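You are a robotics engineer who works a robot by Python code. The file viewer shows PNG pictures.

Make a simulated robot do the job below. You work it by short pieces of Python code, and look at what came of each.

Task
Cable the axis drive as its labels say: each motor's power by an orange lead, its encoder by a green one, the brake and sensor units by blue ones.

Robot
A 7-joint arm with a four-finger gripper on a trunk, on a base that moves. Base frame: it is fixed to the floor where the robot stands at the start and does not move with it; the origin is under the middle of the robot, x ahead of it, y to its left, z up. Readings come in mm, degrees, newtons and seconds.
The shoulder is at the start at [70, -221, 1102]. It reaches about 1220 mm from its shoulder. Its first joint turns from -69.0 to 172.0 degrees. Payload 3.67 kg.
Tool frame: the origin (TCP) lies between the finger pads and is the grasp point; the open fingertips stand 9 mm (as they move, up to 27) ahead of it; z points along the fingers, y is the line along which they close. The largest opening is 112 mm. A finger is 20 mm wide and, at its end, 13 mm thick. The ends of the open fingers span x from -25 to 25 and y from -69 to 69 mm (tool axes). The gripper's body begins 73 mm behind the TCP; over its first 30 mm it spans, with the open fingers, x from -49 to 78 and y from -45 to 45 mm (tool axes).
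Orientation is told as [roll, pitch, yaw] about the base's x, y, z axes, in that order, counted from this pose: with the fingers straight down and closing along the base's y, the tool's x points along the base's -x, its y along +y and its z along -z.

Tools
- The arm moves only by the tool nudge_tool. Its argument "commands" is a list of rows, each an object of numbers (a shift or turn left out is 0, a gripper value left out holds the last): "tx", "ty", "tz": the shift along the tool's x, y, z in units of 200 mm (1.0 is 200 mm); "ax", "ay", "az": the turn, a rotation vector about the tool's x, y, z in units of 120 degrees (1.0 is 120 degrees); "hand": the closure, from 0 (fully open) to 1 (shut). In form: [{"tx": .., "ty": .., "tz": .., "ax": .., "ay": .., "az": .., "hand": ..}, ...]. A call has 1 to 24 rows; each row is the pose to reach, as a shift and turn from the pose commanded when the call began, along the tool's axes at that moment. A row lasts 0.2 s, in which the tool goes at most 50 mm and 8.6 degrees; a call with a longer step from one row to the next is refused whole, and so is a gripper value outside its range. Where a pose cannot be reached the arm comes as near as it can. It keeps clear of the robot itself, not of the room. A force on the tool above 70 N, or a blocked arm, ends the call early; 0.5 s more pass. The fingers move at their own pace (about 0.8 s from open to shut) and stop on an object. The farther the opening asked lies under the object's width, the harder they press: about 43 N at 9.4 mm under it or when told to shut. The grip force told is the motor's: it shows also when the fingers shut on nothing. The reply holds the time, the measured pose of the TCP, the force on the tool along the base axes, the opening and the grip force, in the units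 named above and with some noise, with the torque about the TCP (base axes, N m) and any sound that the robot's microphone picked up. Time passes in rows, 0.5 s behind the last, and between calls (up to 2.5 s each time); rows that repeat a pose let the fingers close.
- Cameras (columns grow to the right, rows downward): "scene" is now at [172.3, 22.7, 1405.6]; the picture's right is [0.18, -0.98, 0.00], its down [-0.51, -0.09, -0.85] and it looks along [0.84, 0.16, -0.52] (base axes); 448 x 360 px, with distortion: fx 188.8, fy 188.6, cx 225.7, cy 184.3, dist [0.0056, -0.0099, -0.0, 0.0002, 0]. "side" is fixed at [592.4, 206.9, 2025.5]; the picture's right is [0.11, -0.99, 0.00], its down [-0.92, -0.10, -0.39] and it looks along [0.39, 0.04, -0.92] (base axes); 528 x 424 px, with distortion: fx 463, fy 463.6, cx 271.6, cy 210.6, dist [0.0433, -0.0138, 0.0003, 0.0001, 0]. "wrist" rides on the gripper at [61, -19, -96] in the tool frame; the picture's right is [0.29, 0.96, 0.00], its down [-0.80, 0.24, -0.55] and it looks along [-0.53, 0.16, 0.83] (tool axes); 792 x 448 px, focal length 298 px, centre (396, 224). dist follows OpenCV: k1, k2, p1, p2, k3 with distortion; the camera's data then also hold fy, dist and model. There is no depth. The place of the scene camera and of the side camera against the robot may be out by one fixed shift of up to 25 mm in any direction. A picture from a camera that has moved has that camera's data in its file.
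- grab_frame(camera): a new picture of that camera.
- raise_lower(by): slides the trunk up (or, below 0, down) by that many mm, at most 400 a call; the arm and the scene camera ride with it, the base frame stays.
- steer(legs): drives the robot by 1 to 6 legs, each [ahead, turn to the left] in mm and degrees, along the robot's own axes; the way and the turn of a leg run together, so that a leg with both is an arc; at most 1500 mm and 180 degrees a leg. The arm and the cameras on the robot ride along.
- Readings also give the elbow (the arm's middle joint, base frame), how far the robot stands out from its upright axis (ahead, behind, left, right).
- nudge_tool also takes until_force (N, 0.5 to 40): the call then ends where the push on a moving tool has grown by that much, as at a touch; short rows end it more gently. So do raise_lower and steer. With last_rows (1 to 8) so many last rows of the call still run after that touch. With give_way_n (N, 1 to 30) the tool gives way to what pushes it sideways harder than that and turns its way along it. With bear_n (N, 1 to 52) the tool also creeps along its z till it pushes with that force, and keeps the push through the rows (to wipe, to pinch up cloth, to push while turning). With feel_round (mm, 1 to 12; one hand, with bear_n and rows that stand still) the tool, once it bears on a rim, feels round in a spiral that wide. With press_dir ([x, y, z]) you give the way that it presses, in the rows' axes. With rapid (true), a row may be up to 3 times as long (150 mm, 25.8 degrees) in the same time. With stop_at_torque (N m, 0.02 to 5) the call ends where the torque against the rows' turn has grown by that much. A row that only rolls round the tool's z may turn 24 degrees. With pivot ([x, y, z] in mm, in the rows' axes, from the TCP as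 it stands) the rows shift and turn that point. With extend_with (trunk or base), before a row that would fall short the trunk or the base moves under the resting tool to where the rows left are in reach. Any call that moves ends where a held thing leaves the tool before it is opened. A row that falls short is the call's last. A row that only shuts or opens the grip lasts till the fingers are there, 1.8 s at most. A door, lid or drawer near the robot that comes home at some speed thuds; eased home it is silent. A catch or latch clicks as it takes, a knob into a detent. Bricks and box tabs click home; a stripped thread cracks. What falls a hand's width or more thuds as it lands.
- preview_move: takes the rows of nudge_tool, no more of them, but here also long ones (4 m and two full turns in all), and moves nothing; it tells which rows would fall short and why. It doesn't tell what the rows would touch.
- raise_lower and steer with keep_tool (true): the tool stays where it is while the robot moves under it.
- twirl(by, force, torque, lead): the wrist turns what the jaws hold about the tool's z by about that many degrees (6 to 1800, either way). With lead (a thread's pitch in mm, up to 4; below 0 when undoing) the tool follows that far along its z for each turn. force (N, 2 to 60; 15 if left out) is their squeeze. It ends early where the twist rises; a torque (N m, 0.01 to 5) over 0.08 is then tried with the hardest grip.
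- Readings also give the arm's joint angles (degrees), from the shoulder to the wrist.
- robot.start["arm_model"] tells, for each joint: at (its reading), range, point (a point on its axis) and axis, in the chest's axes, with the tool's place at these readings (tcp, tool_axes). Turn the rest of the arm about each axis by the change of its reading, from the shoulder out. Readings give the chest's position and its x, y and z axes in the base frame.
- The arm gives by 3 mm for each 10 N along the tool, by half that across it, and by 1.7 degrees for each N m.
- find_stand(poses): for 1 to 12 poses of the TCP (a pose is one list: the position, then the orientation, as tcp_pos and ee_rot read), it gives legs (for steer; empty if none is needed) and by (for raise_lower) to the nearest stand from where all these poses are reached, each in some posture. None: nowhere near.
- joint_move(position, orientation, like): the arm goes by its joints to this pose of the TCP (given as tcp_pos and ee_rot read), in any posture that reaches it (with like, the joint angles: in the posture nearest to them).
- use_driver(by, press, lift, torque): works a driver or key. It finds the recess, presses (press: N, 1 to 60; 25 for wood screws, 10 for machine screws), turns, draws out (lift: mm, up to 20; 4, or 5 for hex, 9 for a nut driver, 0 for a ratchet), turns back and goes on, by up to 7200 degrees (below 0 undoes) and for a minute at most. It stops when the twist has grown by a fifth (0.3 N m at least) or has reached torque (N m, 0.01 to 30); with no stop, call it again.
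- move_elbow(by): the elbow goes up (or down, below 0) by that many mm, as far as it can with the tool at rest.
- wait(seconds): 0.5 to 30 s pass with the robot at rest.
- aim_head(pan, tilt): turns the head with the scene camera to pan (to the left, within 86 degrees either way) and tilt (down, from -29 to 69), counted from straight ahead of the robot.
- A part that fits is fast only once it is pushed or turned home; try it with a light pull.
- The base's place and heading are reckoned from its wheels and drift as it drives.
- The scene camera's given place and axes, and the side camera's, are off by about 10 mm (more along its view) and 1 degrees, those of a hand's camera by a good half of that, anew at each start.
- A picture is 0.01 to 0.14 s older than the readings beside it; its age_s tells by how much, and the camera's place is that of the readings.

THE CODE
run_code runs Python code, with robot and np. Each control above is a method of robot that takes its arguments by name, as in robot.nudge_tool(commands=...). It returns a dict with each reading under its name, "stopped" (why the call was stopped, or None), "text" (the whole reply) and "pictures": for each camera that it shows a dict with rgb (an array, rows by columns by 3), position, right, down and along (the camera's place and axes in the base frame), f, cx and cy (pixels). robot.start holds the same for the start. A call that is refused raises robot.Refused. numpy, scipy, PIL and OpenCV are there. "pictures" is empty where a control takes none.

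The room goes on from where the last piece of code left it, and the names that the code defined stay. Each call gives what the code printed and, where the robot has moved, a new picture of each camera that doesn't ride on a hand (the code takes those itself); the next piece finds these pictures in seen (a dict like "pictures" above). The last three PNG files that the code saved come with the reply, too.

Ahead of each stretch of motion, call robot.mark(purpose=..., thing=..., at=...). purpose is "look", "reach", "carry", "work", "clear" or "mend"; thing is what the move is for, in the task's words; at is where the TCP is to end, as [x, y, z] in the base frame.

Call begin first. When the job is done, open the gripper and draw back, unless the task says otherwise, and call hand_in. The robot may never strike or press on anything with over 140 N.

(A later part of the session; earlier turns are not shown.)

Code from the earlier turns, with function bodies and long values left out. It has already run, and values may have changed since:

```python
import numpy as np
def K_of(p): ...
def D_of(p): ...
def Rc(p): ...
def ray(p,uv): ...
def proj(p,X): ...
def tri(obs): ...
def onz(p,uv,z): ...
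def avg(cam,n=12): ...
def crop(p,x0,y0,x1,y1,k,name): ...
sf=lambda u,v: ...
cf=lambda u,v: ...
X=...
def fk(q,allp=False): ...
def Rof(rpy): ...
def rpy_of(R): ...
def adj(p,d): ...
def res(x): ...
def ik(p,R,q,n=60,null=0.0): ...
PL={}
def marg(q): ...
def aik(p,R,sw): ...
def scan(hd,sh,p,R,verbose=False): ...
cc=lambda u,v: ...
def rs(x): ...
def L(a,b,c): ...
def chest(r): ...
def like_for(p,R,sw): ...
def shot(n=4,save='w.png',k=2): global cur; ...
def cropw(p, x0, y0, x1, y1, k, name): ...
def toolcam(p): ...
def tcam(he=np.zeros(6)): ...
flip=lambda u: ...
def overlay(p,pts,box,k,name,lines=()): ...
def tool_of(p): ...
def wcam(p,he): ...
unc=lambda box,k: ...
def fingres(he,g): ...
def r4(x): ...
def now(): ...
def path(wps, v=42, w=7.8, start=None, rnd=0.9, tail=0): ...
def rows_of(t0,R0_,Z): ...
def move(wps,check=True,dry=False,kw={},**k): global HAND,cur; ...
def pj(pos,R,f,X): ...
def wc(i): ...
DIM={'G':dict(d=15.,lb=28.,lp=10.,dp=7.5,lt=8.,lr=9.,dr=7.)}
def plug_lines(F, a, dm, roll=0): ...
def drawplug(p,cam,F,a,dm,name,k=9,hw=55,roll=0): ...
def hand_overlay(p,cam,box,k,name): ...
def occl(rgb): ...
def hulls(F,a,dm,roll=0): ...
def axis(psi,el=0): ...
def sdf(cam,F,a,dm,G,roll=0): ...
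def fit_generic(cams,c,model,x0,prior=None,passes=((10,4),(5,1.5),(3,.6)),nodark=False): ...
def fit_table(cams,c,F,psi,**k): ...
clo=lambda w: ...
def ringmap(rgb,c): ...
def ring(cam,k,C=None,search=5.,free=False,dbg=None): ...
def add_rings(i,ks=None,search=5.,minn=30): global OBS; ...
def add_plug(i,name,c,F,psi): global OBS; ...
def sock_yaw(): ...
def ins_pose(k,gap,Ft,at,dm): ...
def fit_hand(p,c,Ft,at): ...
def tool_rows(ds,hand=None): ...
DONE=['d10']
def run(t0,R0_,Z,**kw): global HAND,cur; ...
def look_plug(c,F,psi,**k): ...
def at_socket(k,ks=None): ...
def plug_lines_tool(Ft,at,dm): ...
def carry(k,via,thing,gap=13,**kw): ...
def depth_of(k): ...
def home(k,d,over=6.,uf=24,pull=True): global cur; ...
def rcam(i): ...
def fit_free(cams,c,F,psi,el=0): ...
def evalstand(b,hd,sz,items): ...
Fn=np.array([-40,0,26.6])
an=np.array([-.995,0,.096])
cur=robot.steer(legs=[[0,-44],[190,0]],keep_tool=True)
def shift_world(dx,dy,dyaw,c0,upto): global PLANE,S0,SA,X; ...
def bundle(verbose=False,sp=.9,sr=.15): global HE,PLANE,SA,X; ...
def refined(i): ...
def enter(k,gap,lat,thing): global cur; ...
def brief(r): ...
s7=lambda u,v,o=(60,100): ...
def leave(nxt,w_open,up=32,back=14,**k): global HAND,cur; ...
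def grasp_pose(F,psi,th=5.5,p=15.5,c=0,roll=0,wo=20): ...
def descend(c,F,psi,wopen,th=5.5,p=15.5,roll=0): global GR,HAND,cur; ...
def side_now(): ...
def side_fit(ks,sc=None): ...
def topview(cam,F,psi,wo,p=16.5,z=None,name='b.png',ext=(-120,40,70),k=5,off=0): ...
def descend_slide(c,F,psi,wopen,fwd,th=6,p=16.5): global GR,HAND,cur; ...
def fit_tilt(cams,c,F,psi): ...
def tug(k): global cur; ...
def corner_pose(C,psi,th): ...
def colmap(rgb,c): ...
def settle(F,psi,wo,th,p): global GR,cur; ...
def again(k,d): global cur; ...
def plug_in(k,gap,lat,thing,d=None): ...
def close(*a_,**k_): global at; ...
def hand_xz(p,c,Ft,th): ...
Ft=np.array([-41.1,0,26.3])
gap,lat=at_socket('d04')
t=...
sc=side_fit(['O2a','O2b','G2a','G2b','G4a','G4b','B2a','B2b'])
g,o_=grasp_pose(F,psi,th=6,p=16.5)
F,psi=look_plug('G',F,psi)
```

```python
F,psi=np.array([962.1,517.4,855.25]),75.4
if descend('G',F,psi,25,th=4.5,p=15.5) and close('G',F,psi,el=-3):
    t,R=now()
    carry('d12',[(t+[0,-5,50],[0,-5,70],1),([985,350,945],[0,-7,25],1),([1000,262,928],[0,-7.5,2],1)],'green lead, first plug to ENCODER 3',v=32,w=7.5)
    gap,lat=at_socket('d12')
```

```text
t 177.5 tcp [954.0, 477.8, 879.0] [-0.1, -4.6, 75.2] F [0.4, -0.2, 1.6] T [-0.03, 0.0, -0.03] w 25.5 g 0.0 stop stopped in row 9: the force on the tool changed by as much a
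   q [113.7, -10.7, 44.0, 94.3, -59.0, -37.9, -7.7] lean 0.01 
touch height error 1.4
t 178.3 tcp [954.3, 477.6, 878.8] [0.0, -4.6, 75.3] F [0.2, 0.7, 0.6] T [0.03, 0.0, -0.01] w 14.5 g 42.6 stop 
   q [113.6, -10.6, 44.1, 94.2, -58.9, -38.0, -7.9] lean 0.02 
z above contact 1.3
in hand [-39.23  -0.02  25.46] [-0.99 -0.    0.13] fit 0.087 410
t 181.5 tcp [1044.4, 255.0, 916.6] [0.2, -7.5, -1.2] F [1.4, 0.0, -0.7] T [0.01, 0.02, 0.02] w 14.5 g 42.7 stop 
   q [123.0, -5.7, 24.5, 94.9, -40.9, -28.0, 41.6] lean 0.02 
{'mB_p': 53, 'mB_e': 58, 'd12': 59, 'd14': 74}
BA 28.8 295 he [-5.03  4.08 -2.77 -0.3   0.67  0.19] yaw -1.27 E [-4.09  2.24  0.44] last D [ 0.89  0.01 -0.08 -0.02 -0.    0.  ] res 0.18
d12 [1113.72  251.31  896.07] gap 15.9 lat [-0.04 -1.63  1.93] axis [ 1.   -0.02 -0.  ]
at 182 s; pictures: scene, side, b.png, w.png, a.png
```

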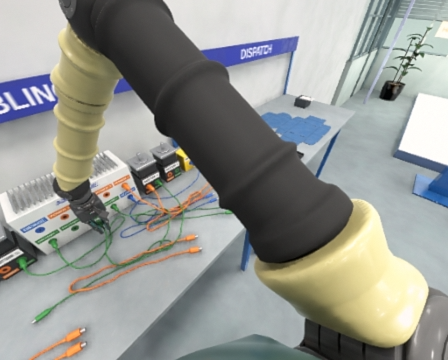

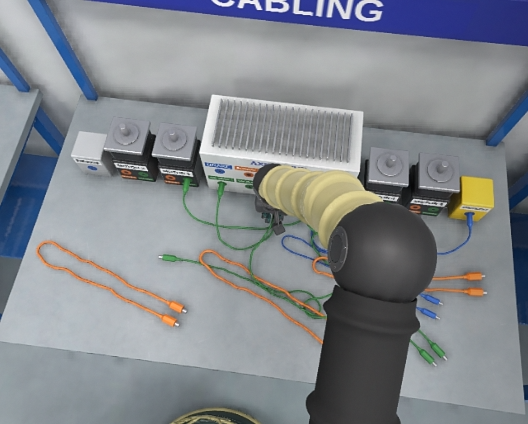

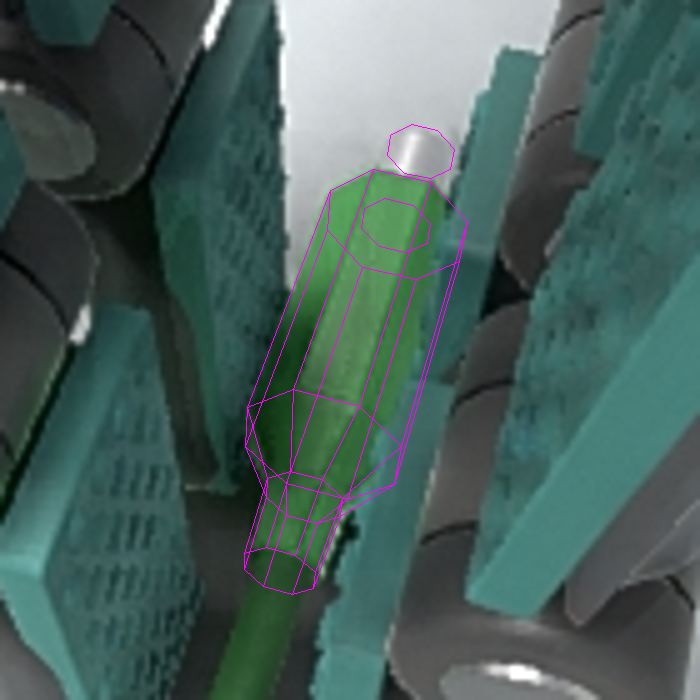

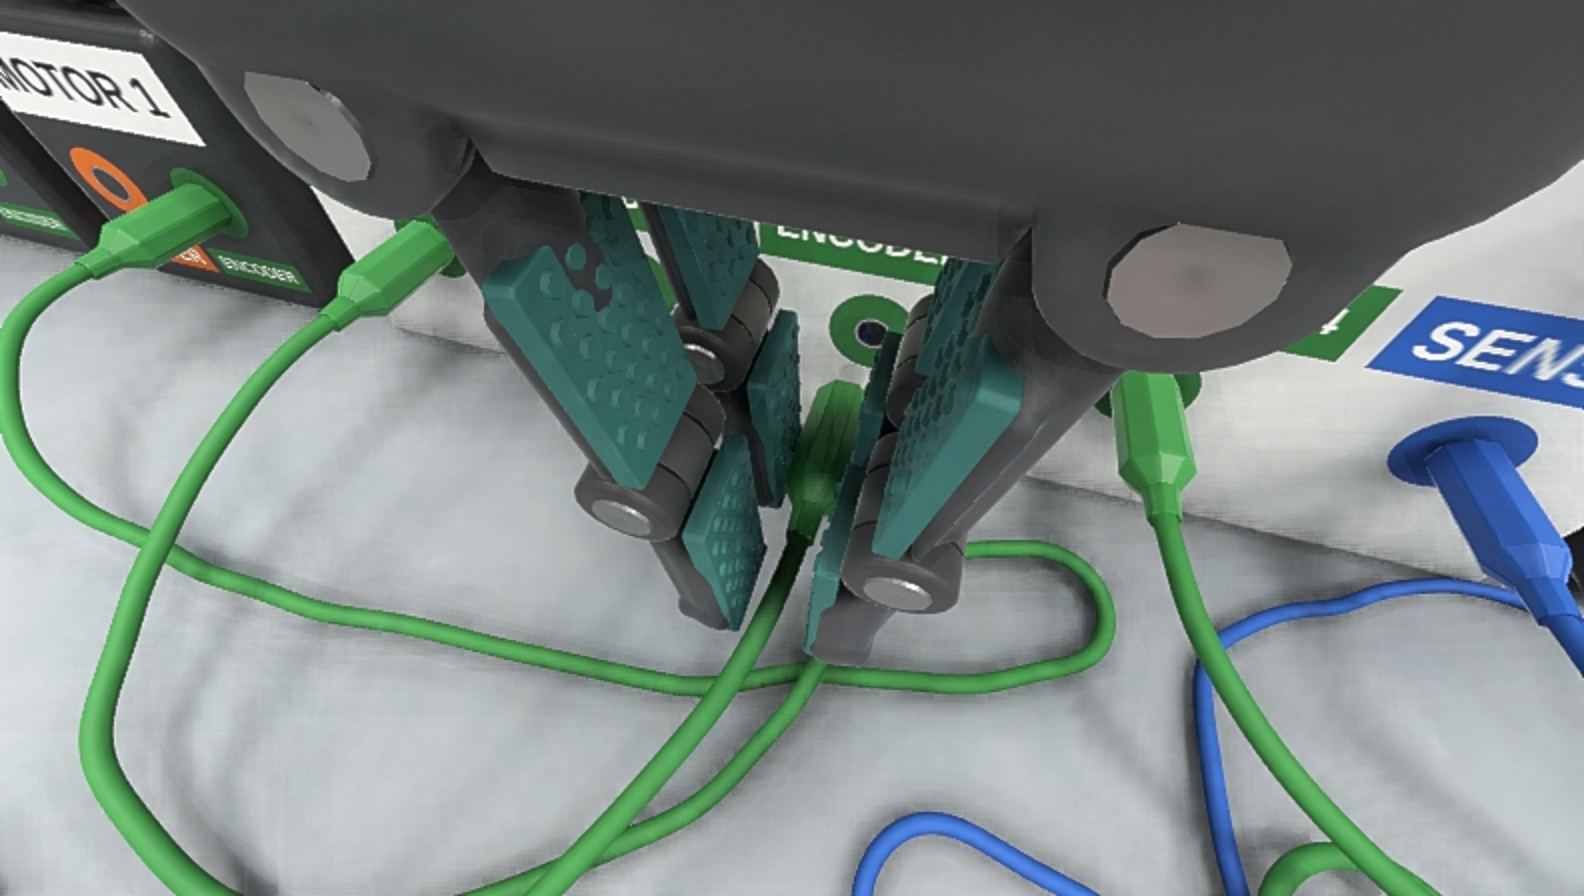

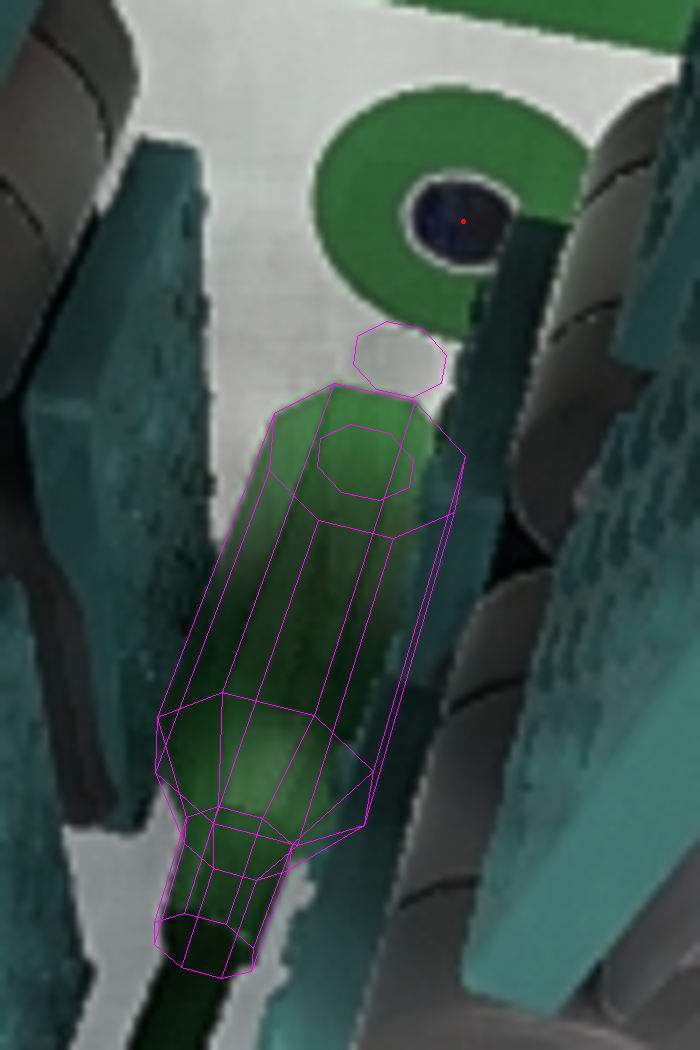

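```python
ok=plug_in('d12',gap,lat,'green plug into ENCODER 3')
sc=side_fit(['G2b','O3a','O3b','G4a','G4b','B2a','B2b']);crop(sc,150,180,510,390,4,'b.png')
t,R=now()
for k in('mA_e','mA_p','mB_p'):
    p,o_=ins_pose(k,-18,Fn,an,DIM['G']);print(k,robot.preview_move(commands=rows_of(t,R,[np.r_[p+[-100,-100,50],o_,1],np.r_[p,o_,1]]))['text'],like_for(p,Rof(o_),20)[0])
```

```text
t 184.3 tcp [1067.1, 251.3, 918.2] [0.1, -7.2, -1.1] F [0.4, 1.1, 1.7] T [0.03, -0.05, -0.02] w 14.5 g 43.3 stop stopped in row 11: the force on the tool changed by as much 
   q [121.4, -5.0, 25.2, 91.1, -40.1, -30.9, 39.2] lean 0.02 
depth 7.9 [-0.01 -0.5   0.93]
t 185.7 tcp [1071.9, 251.9, 917.2] [0.2, -7.0, -1.2] F [-16.1, 0.4, -1.9] T [0.04, 0.25, -0.03] w 14.5 g 43.0 stop 
   q [120.8, -4.9, 25.5, 90.0, -39.8, -31.7, 38.5] lean 0.05 ['heard: snap']
depth 11.4 [-0.   -0.15  0.69] snap True
t 186.5 tcp [1071.2, 252.0, 918.0] [0.4, -7.8, -1.3] F [5.7, -0.2, -2.8] T [-0.02, -0.01, 0.0] w 14.5 g 42.1 stop 
   q [121.4, -5.2, 25.0, 90.8, -40.0, -30.3, 39.1] lean 0.05 
pull 5.7 depth 10.8
seated True
G2b [911.23 525.24 855.25] 88.4 moved 0.6 e 0.09
O3a [ 949.99 -280.82  857.25] -79.9 moved 6.1 e 0.08
O3b [ 908.54 -281.72  857.25] -86.7 moved 2.2 e 0.08
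G4a [ 745.82 -180.86  855.25] -133.5 moved 1.5 e 0.08
G4b [ 729.03 -155.73  855.25] -129.6 moved 0.5 e 0.09
B2a [ 871.4  -176.06  854.4 ] -109.2 moved 0.1 e 0.14
B2b [ 835.99 -166.49  854.4 ] -110.3 moved 0.1 e 0.13
mA_e every row is in reach [ 92.65 -17.28  69.47  60.91 -82.28 -70.42  65.53]
mA_p every row is in reach [ 91.64 -22.83  69.3   53.88 -81.   -71.35  64.07]
mB_p every row is in reach [ 93.81  -9.16  69.33  69.83 -84.03 -69.21  66.36]
at 187 s; pictures: scene, side, a.png, b.png
```

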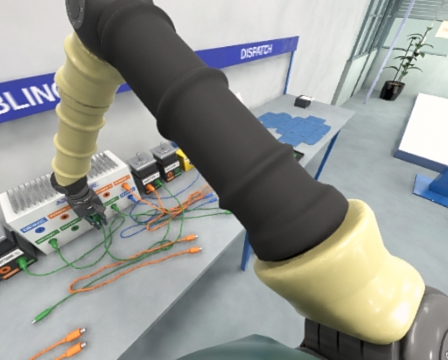

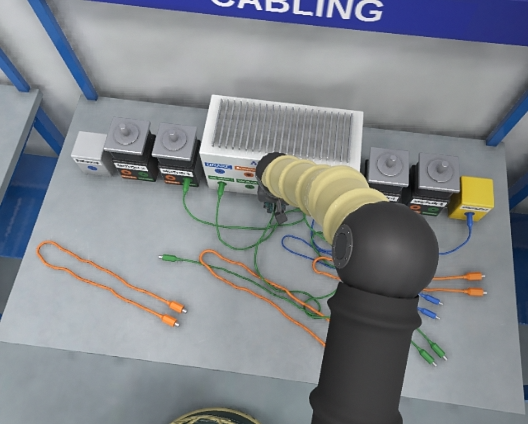

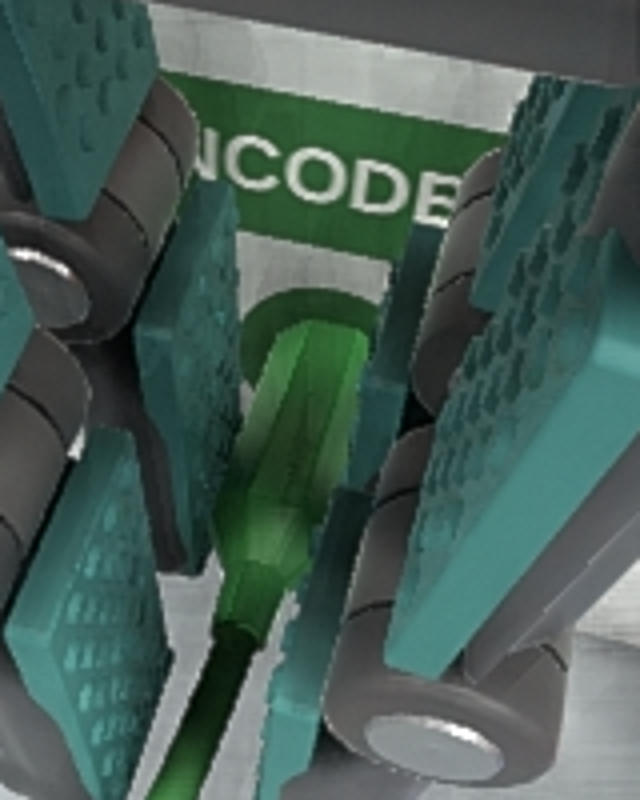

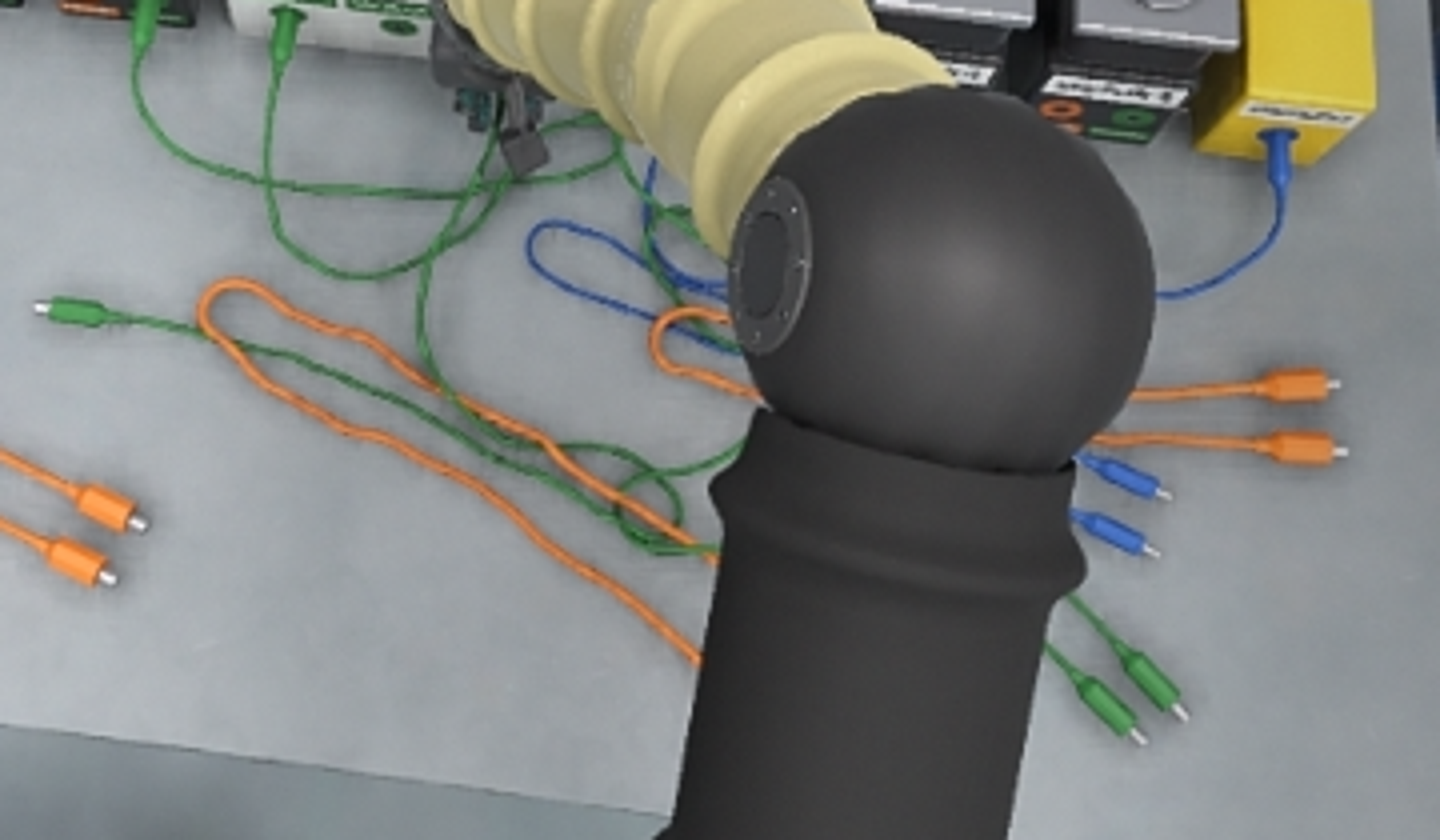

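```python
print(DONE,now()[0],cur['width'])
F,psi=PL['G2b'];g,o_=grasp_pose(F,psi,th=6,p=16.5)
robot.mark(purpose='reach',thing='green lead, second plug',at=[float(v) for v in g])
leave([([1005,300,968],[0,-7,15],clo(25)),(g+[10,-18,70],[0,-6,psi-6],clo(25)),(g+[0,0,25],o_,clo(25))],26,v=42)
F,psi=look_plug('G',F,psi);topview(wc(-1),F,psi,24);print(fit_tilt([wc(-1)],'G',F,psi))
```

```text
['d10', 'mB_e', 'd14', 'sens', 'd13', 'mC_e', 'mC_p', 'd04', 'd12'] [1069.4   251.55  916.57] 14.5
t 190.0 tcp [908.8, 484.1, 905.4] [-0.3, -5.8, 88.5] F [-0.7, 0.4, 0.1] T [0.01, -0.02, -0.04] w 26.8 g 0.0 stop 
   q [116.3, -8.8, 46.8, 100.8, -61.2, -37.3, -16.0] lean 0.01 
plug [911.42 523.95 855.25] 88.5 fit 0.099 757 in tool [-36.31  -1.3   52.04]
(array([911.44, 523.49,  88.88,  -3.95]), np.float64(0.093))
at 190 s; pictures: scene, side, w.png, a.png, b.png
```

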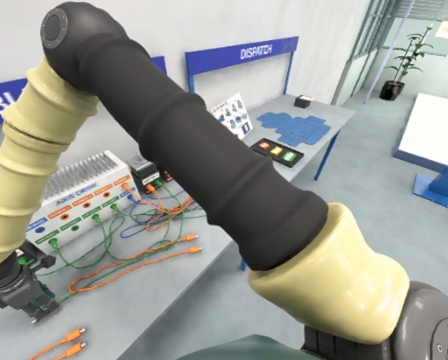

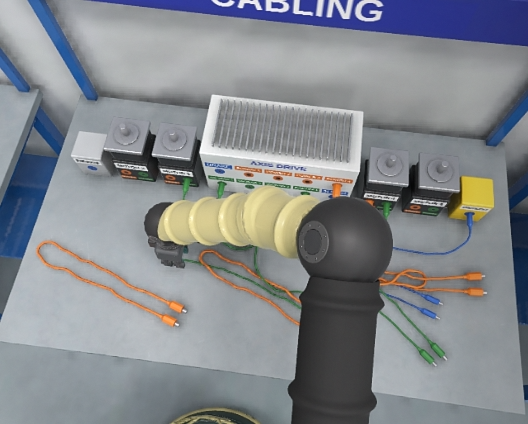

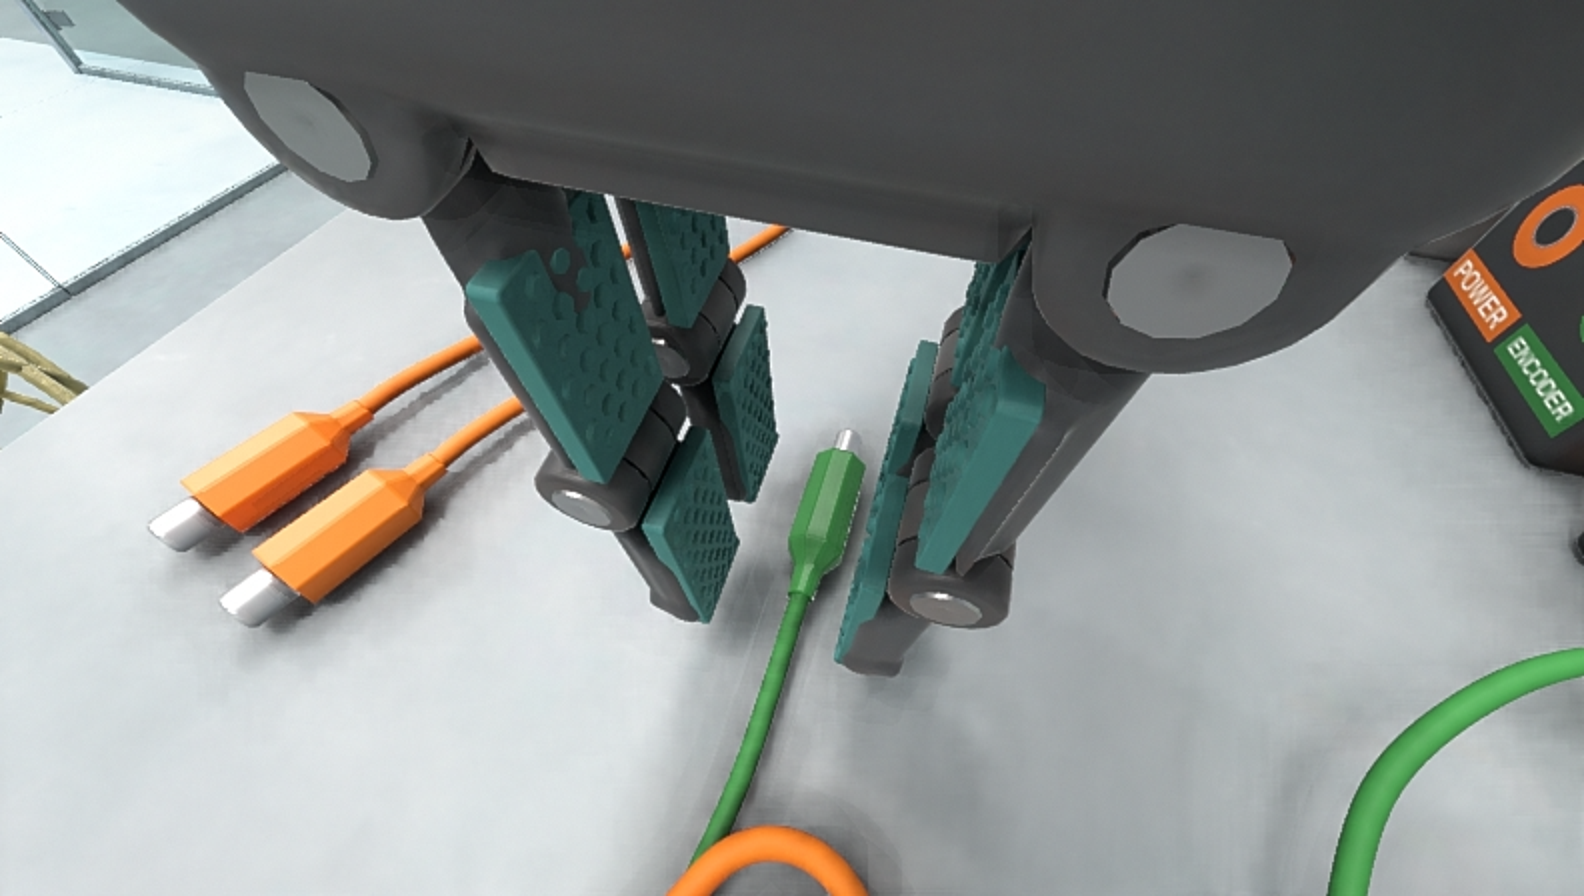

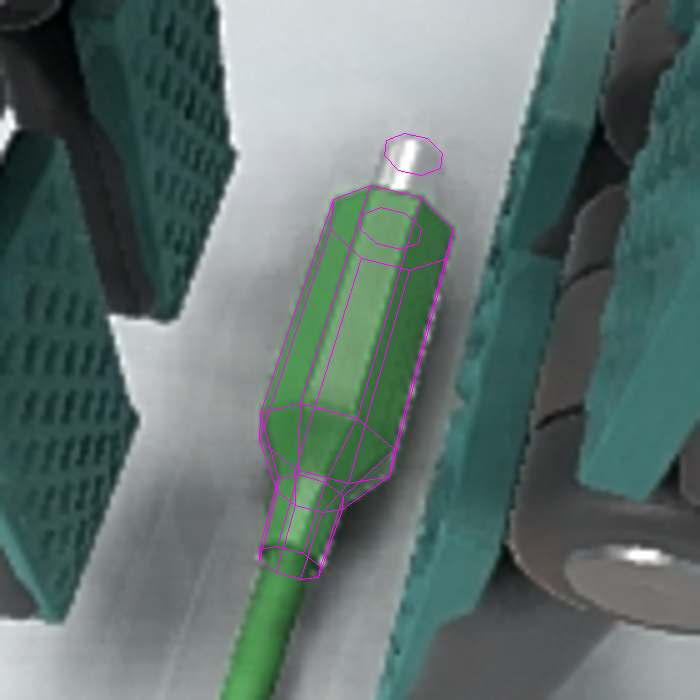

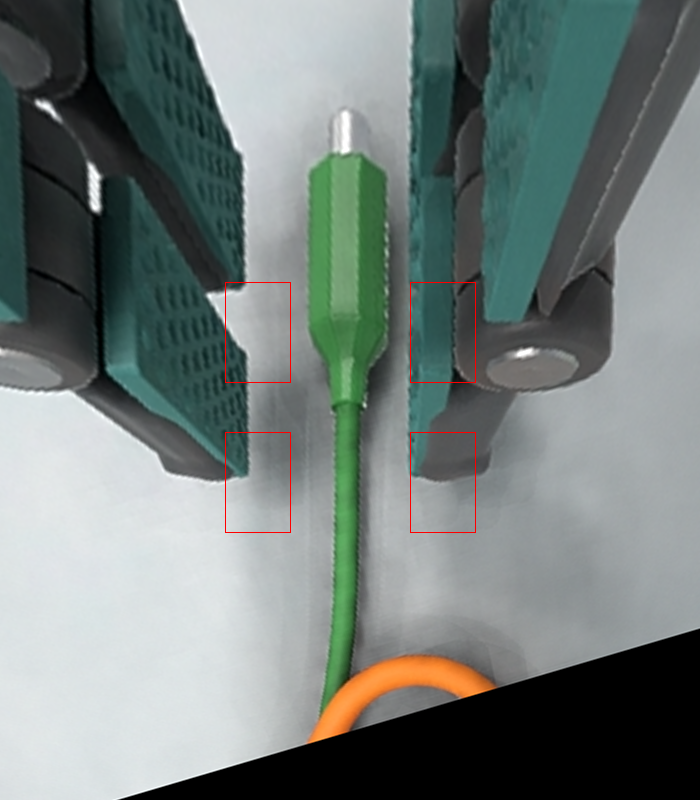

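```python
print(F,psi)
if descend('G',F,psi,25,th=6,p=16.5) and close('G',F,psi):
    t,R=now(); carry('mA_e',[(t+[3,15,45],[0,-6,80],1),([990,595,935],[0,-6,15],1)],'green lead, second plug to MOTOR 3 ENCODER',v=30,w=7.5)
    gap,lat=at_socket('mA_e')
```

```text
[911.42 523.95 855.25] 88.53631619612196
t 192.1 tcp [911.6, 479.4, 879.8] [0.3, -6.3, 88.4] F [-0.2, 0.1, 0.6] T [-0.01, 0.0, -0.02] w 25.5 g 0.0 stop stopped in row 8: the force on the tool changed by as much a
   q [113.9, -8.9, 45.4, 99.8, -62.2, -35.9, -16.4] lean 0.01 
touch height error 1.6
t 192.6 tcp [910.4, 479.5, 878.6] [0.3, -6.3, 88.4] F [0.4, 0.4, 1.0] T [0.02, 0.03, -0.03] w 14.8 g 42.9 stop 
   q [114.0, -9.0, 45.4, 99.9, -62.2, -35.8, -16.2] lean 0.01 
z above contact 0.8
in hand [-42.02  -0.12  27.57] [-0.99  0.    0.11] fit 0.087 397
t 196.1 tcp [1052.0, 614.0, 915.8] [0.4, -6.4, -1.4] F [0.7, -1.2, 0.5] T [-0.06, 0.0, 0.04] w 14.8 g 42.6 stop 
   q [103.6, -20.2, 55.7, 68.3, -66.8, -57.8, 68.1] lean 0.02 
{'brakeU': 45, 'mA_e': 55, 'mB_p': 42, 'mB_e': 64}
BA 29.1 303 he [-5.03  4.07 -2.8  -0.31  0.67  0.2 ] yaw -1.28 E [-4.07  2.55  0.44] last D [-0.07 -0.34 -0.03 -0.01  0.   -0.  ] res 0.23
mA_e [1121.84  613.61  893.  ] gap 14.2 lat [0.02 0.79 0.29] axis [ 1.   -0.02  0.  ]
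at 196 s; pictures: scene, side, b.png, w.png, a.png
```

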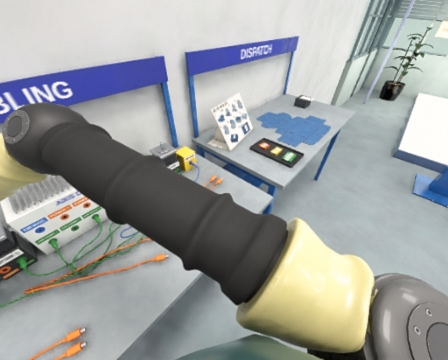

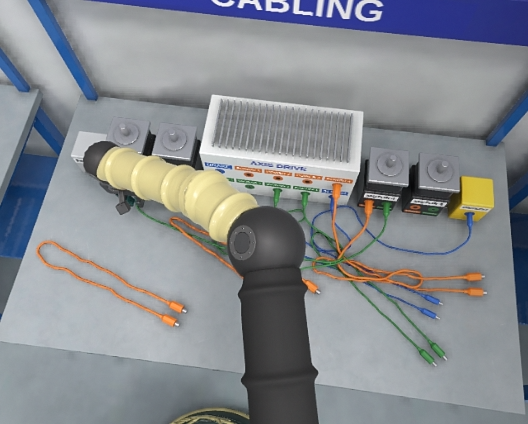

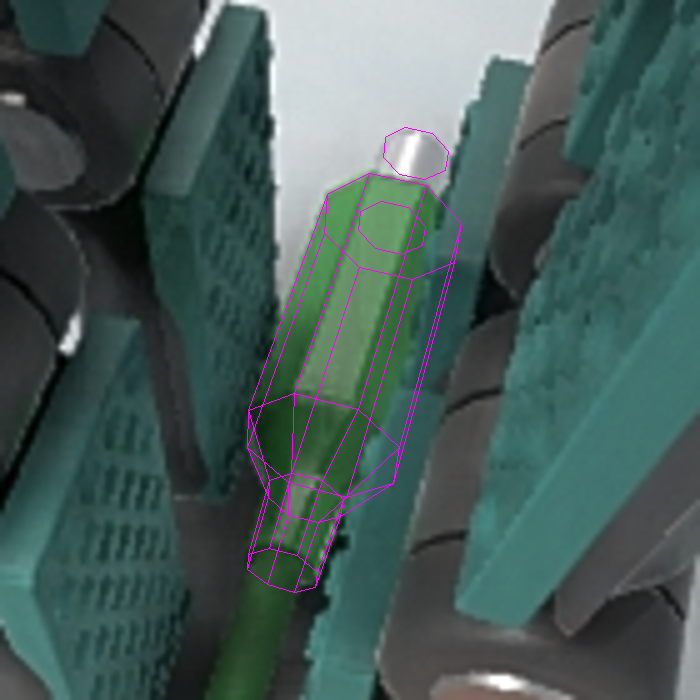

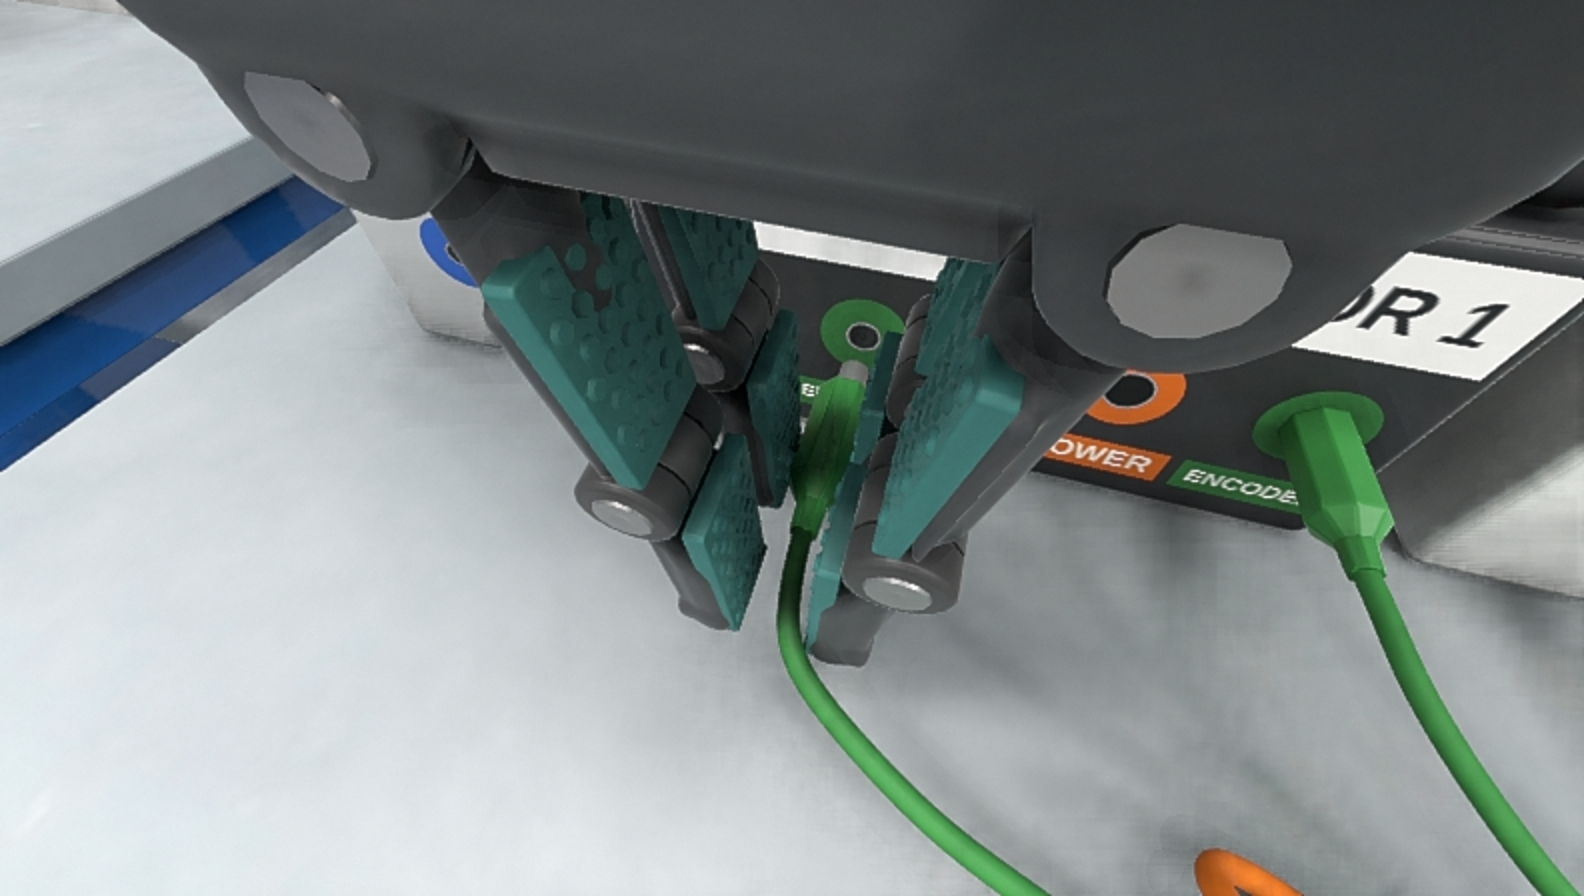

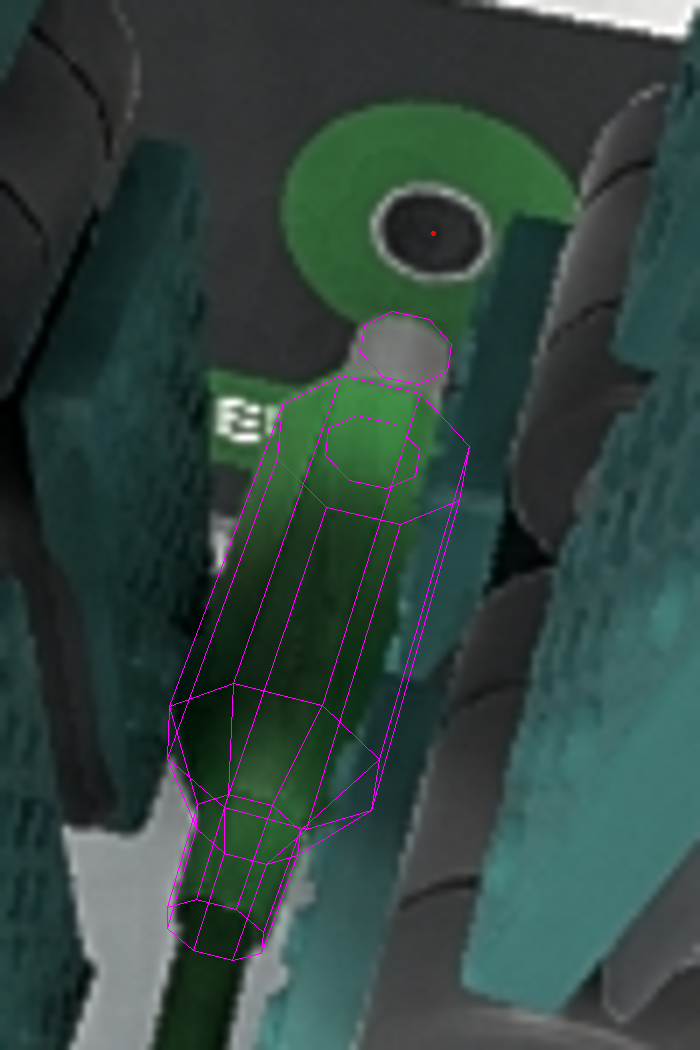

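```python
plug_in('mA_e',gap,lat,'green plug into MOTOR 3 ENCODER')
print(DONE)
sc=side_fit(['O3a','O3b','G4a','G4b','B2a','B2b'])
for k in ['O3a','O3b','G4a','G4b','B2a','B2b','O2a','O2b','O1a','O1b']: print(k,np.round(PL[k][0],1),round(PL[k][1],1))
crop(sc,270,170,510,390,5,'b.png')
```

```text
t 198.8 tcp [1073.7, 613.6, 919.1] [0.4, -6.1, -1.1] F [-1.1, -0.9, 1.1] T [0.02, -0.06, 0.1] w 14.8 g 42.6 stop stopped in row 10: the force on the tool changed by as much 
   q [102.4, -21.0, 55.5, 64.0, -65.4, -59.2, 64.6] lean 0.01 
depth 8.1 [-0.03 -1.31  1.5 ]
t 200.3 tcp [1078.6, 614.1, 917.0] [0.1, -5.6, -1.5] F [-14.5, -2.9, 0.3] T [-0.07, 0.28, -0.03] w 14.8 g 43.2 stop 
   q [102.0, -21.5, 55.4, 62.3, -64.7, -60.0, 63.6] lean 0.03 ['heard: snap']
depth 12.4 [-0.01 -0.35  1.05] snap True
t 201.0 tcp [1078.2, 613.6, 917.1] [0.3, -6.5, -1.2] F [5.3, 0.7, -2.4] T [0.0, 0.01, 0.12] w 14.8 g 43.2 stop 
   q [102.5, -21.3, 55.1, 63.5, -65.1, -58.9, 64.3] lean 0.05 
pull 5.3 depth 12.7
seated True
['d10', 'mB_e', 'd14', 'sens', 'd13', 'mC_e', 'mC_p', 'd04', 'd12', 'mA_e']
O3a [ 948.39 -280.14  857.25] -80.4 moved 1.7 e 0.09
O3b [ 908.45 -281.75  857.25] -86.7 moved 0.1 e 0.07
G4a [ 745.63 -180.85  855.25] -133.5 moved 0.2 e 0.08
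G4b [ 728.8  -155.66  855.25] -129.8 moved 0.2 e 0.08
B2a [ 871.26 -176.06  854.4 ] -109.1 moved 0.1 e 0.13
B2b [ 835.81 -166.54  854.4 ] -110.5 moved 0.2 e 0.12
O3a [ 948.4 -280.1  857.2] -80.4
O3b [ 908.5 -281.8  857.2] -86.7
G4a [ 745.6 -180.8  855.2] -133.5
G4b [ 728.8 -155.7  855.2] -129.8
B2a [ 871.3 -176.1  854.4] -109.1
B2b [ 835.8 -166.5  854.4] -110.5
O2a [763.2  41.3 857.2] -125.6
O2b [714.1  66.9 857.2] -126.8
O1a [791.4 453.2 858.5] -110.1
O1b [758.3 464.8 858.5] -109.5
at 201 s; pictures: scene, side, a.png, b.png
```

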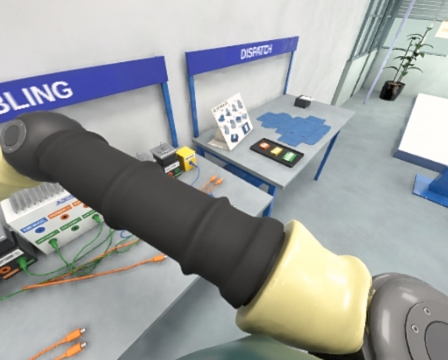

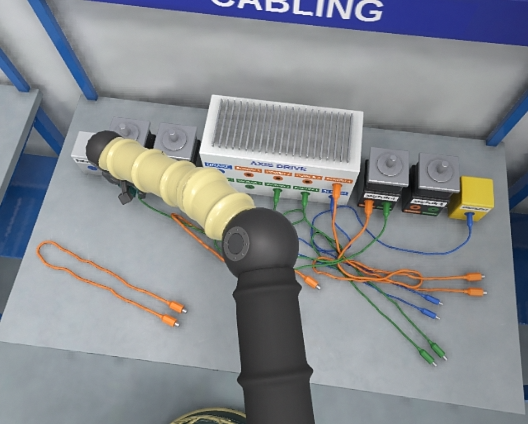

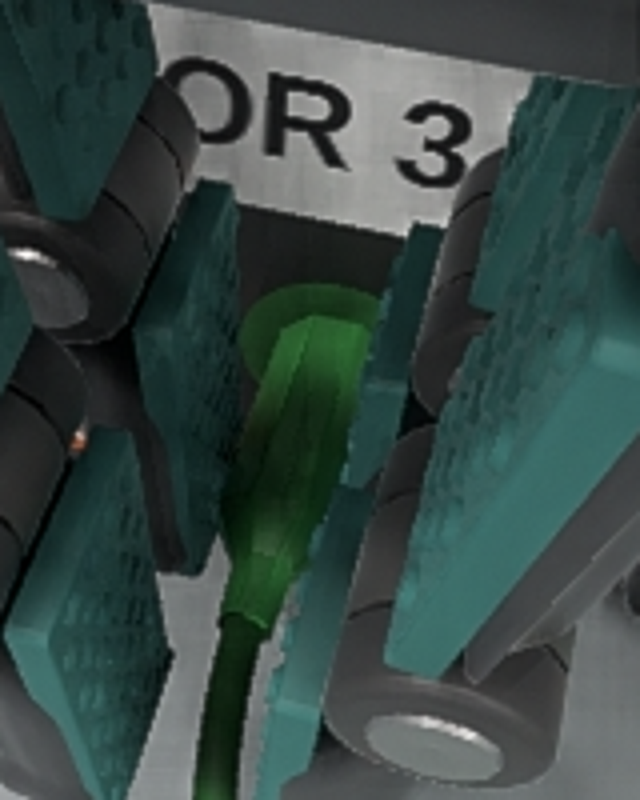

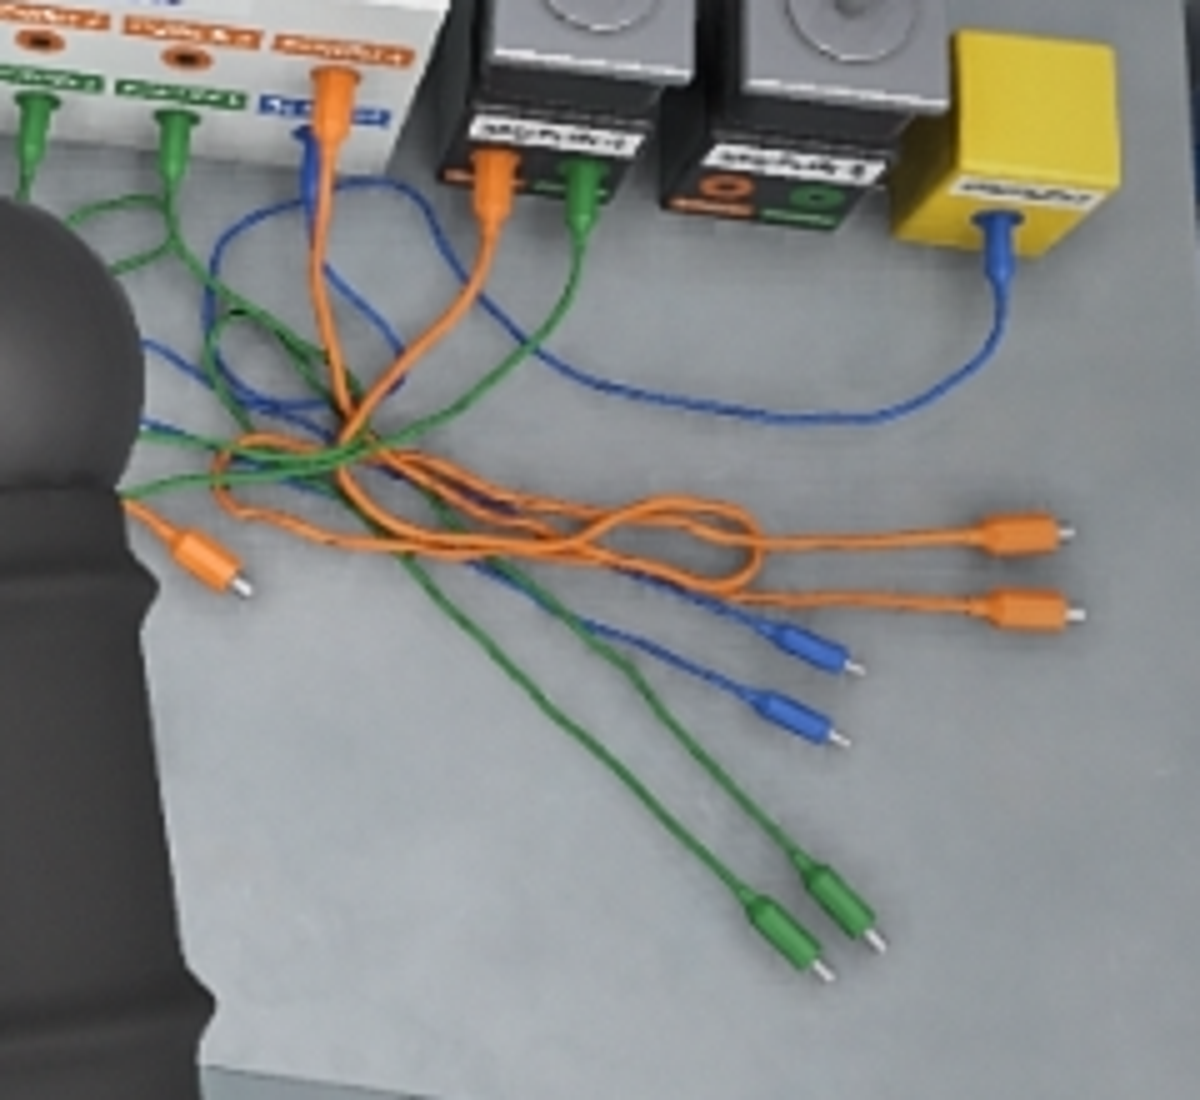

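```python
import inspect
F,psi=PL['O3a']
g,o_=grasp_pose(F,psi,th=6,p=16.5); print(g,o_)
print(robot.find_stand(poses=[list(g)+list(o_)]))
```

```text
[ 941.   -236.62  878.16] [0, -6, np.float64(-80.36592105119905)]
{'stopped': None, 'text': 'legs: []\nby: 0.0', 'legs': [], 'by': 0.0, 'pictures': {}}
at 201 s; pictures: scene, side
```

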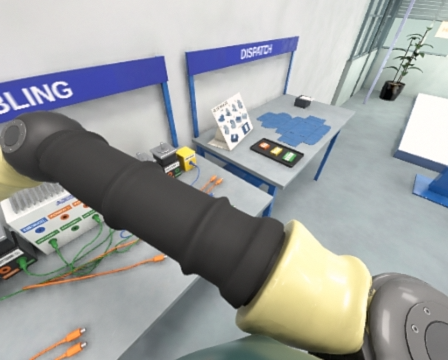

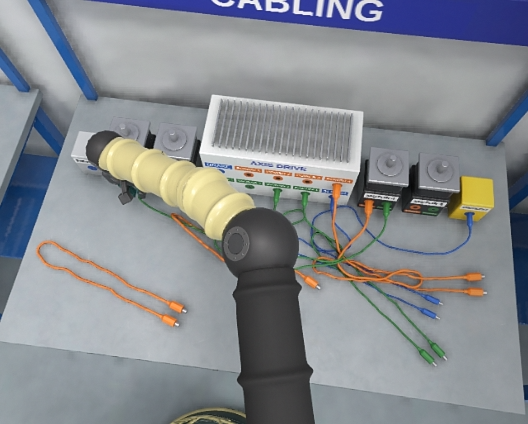

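```python
robot.mark(purpose='reach',thing='orange lead for MOTOR 2 power, first plug',at=[float(v) for v in g])
r_=leave([([1030,595,972],[0,-6,-4],clo(28)),([950,400,1000],[0,-6,-22],clo(28)),([915,100,1005],[0,-6,-50],clo(28)),([930,-170,970],[0,-6,-76],clo(28)),(g+[0,0,28],o_,clo(28))],26,v=46)
F,psi=look_plug('O',F,psi)
topview(wc(-1),F,psi,28,p=16.5)
print(fit_tilt([wc(-1)],'O',F,psi))
```

```text
t 206.1 tcp [937.3, -236.9, 907.1] [-0.1, -5.9, -80.7] F [0.1, 0.0, -0.4] T [0.02, 0.02, 0.01] w 26.9 g 0.1 stop 
   q [122.4, 40.5, 19.8, 93.5, -67.5, -46.0, 97.7] lean 0.05 
plug [ 950.23 -279.38  857.25] -80.4 fit 0.131 835 in tool [-38.86   4.92  54.38]
(array([ 950.09, -278.58,  -79.75,   -5.21]), np.float64(0.103))
at 206 s; pictures: scene, side, w.png, a.png, b.png
```

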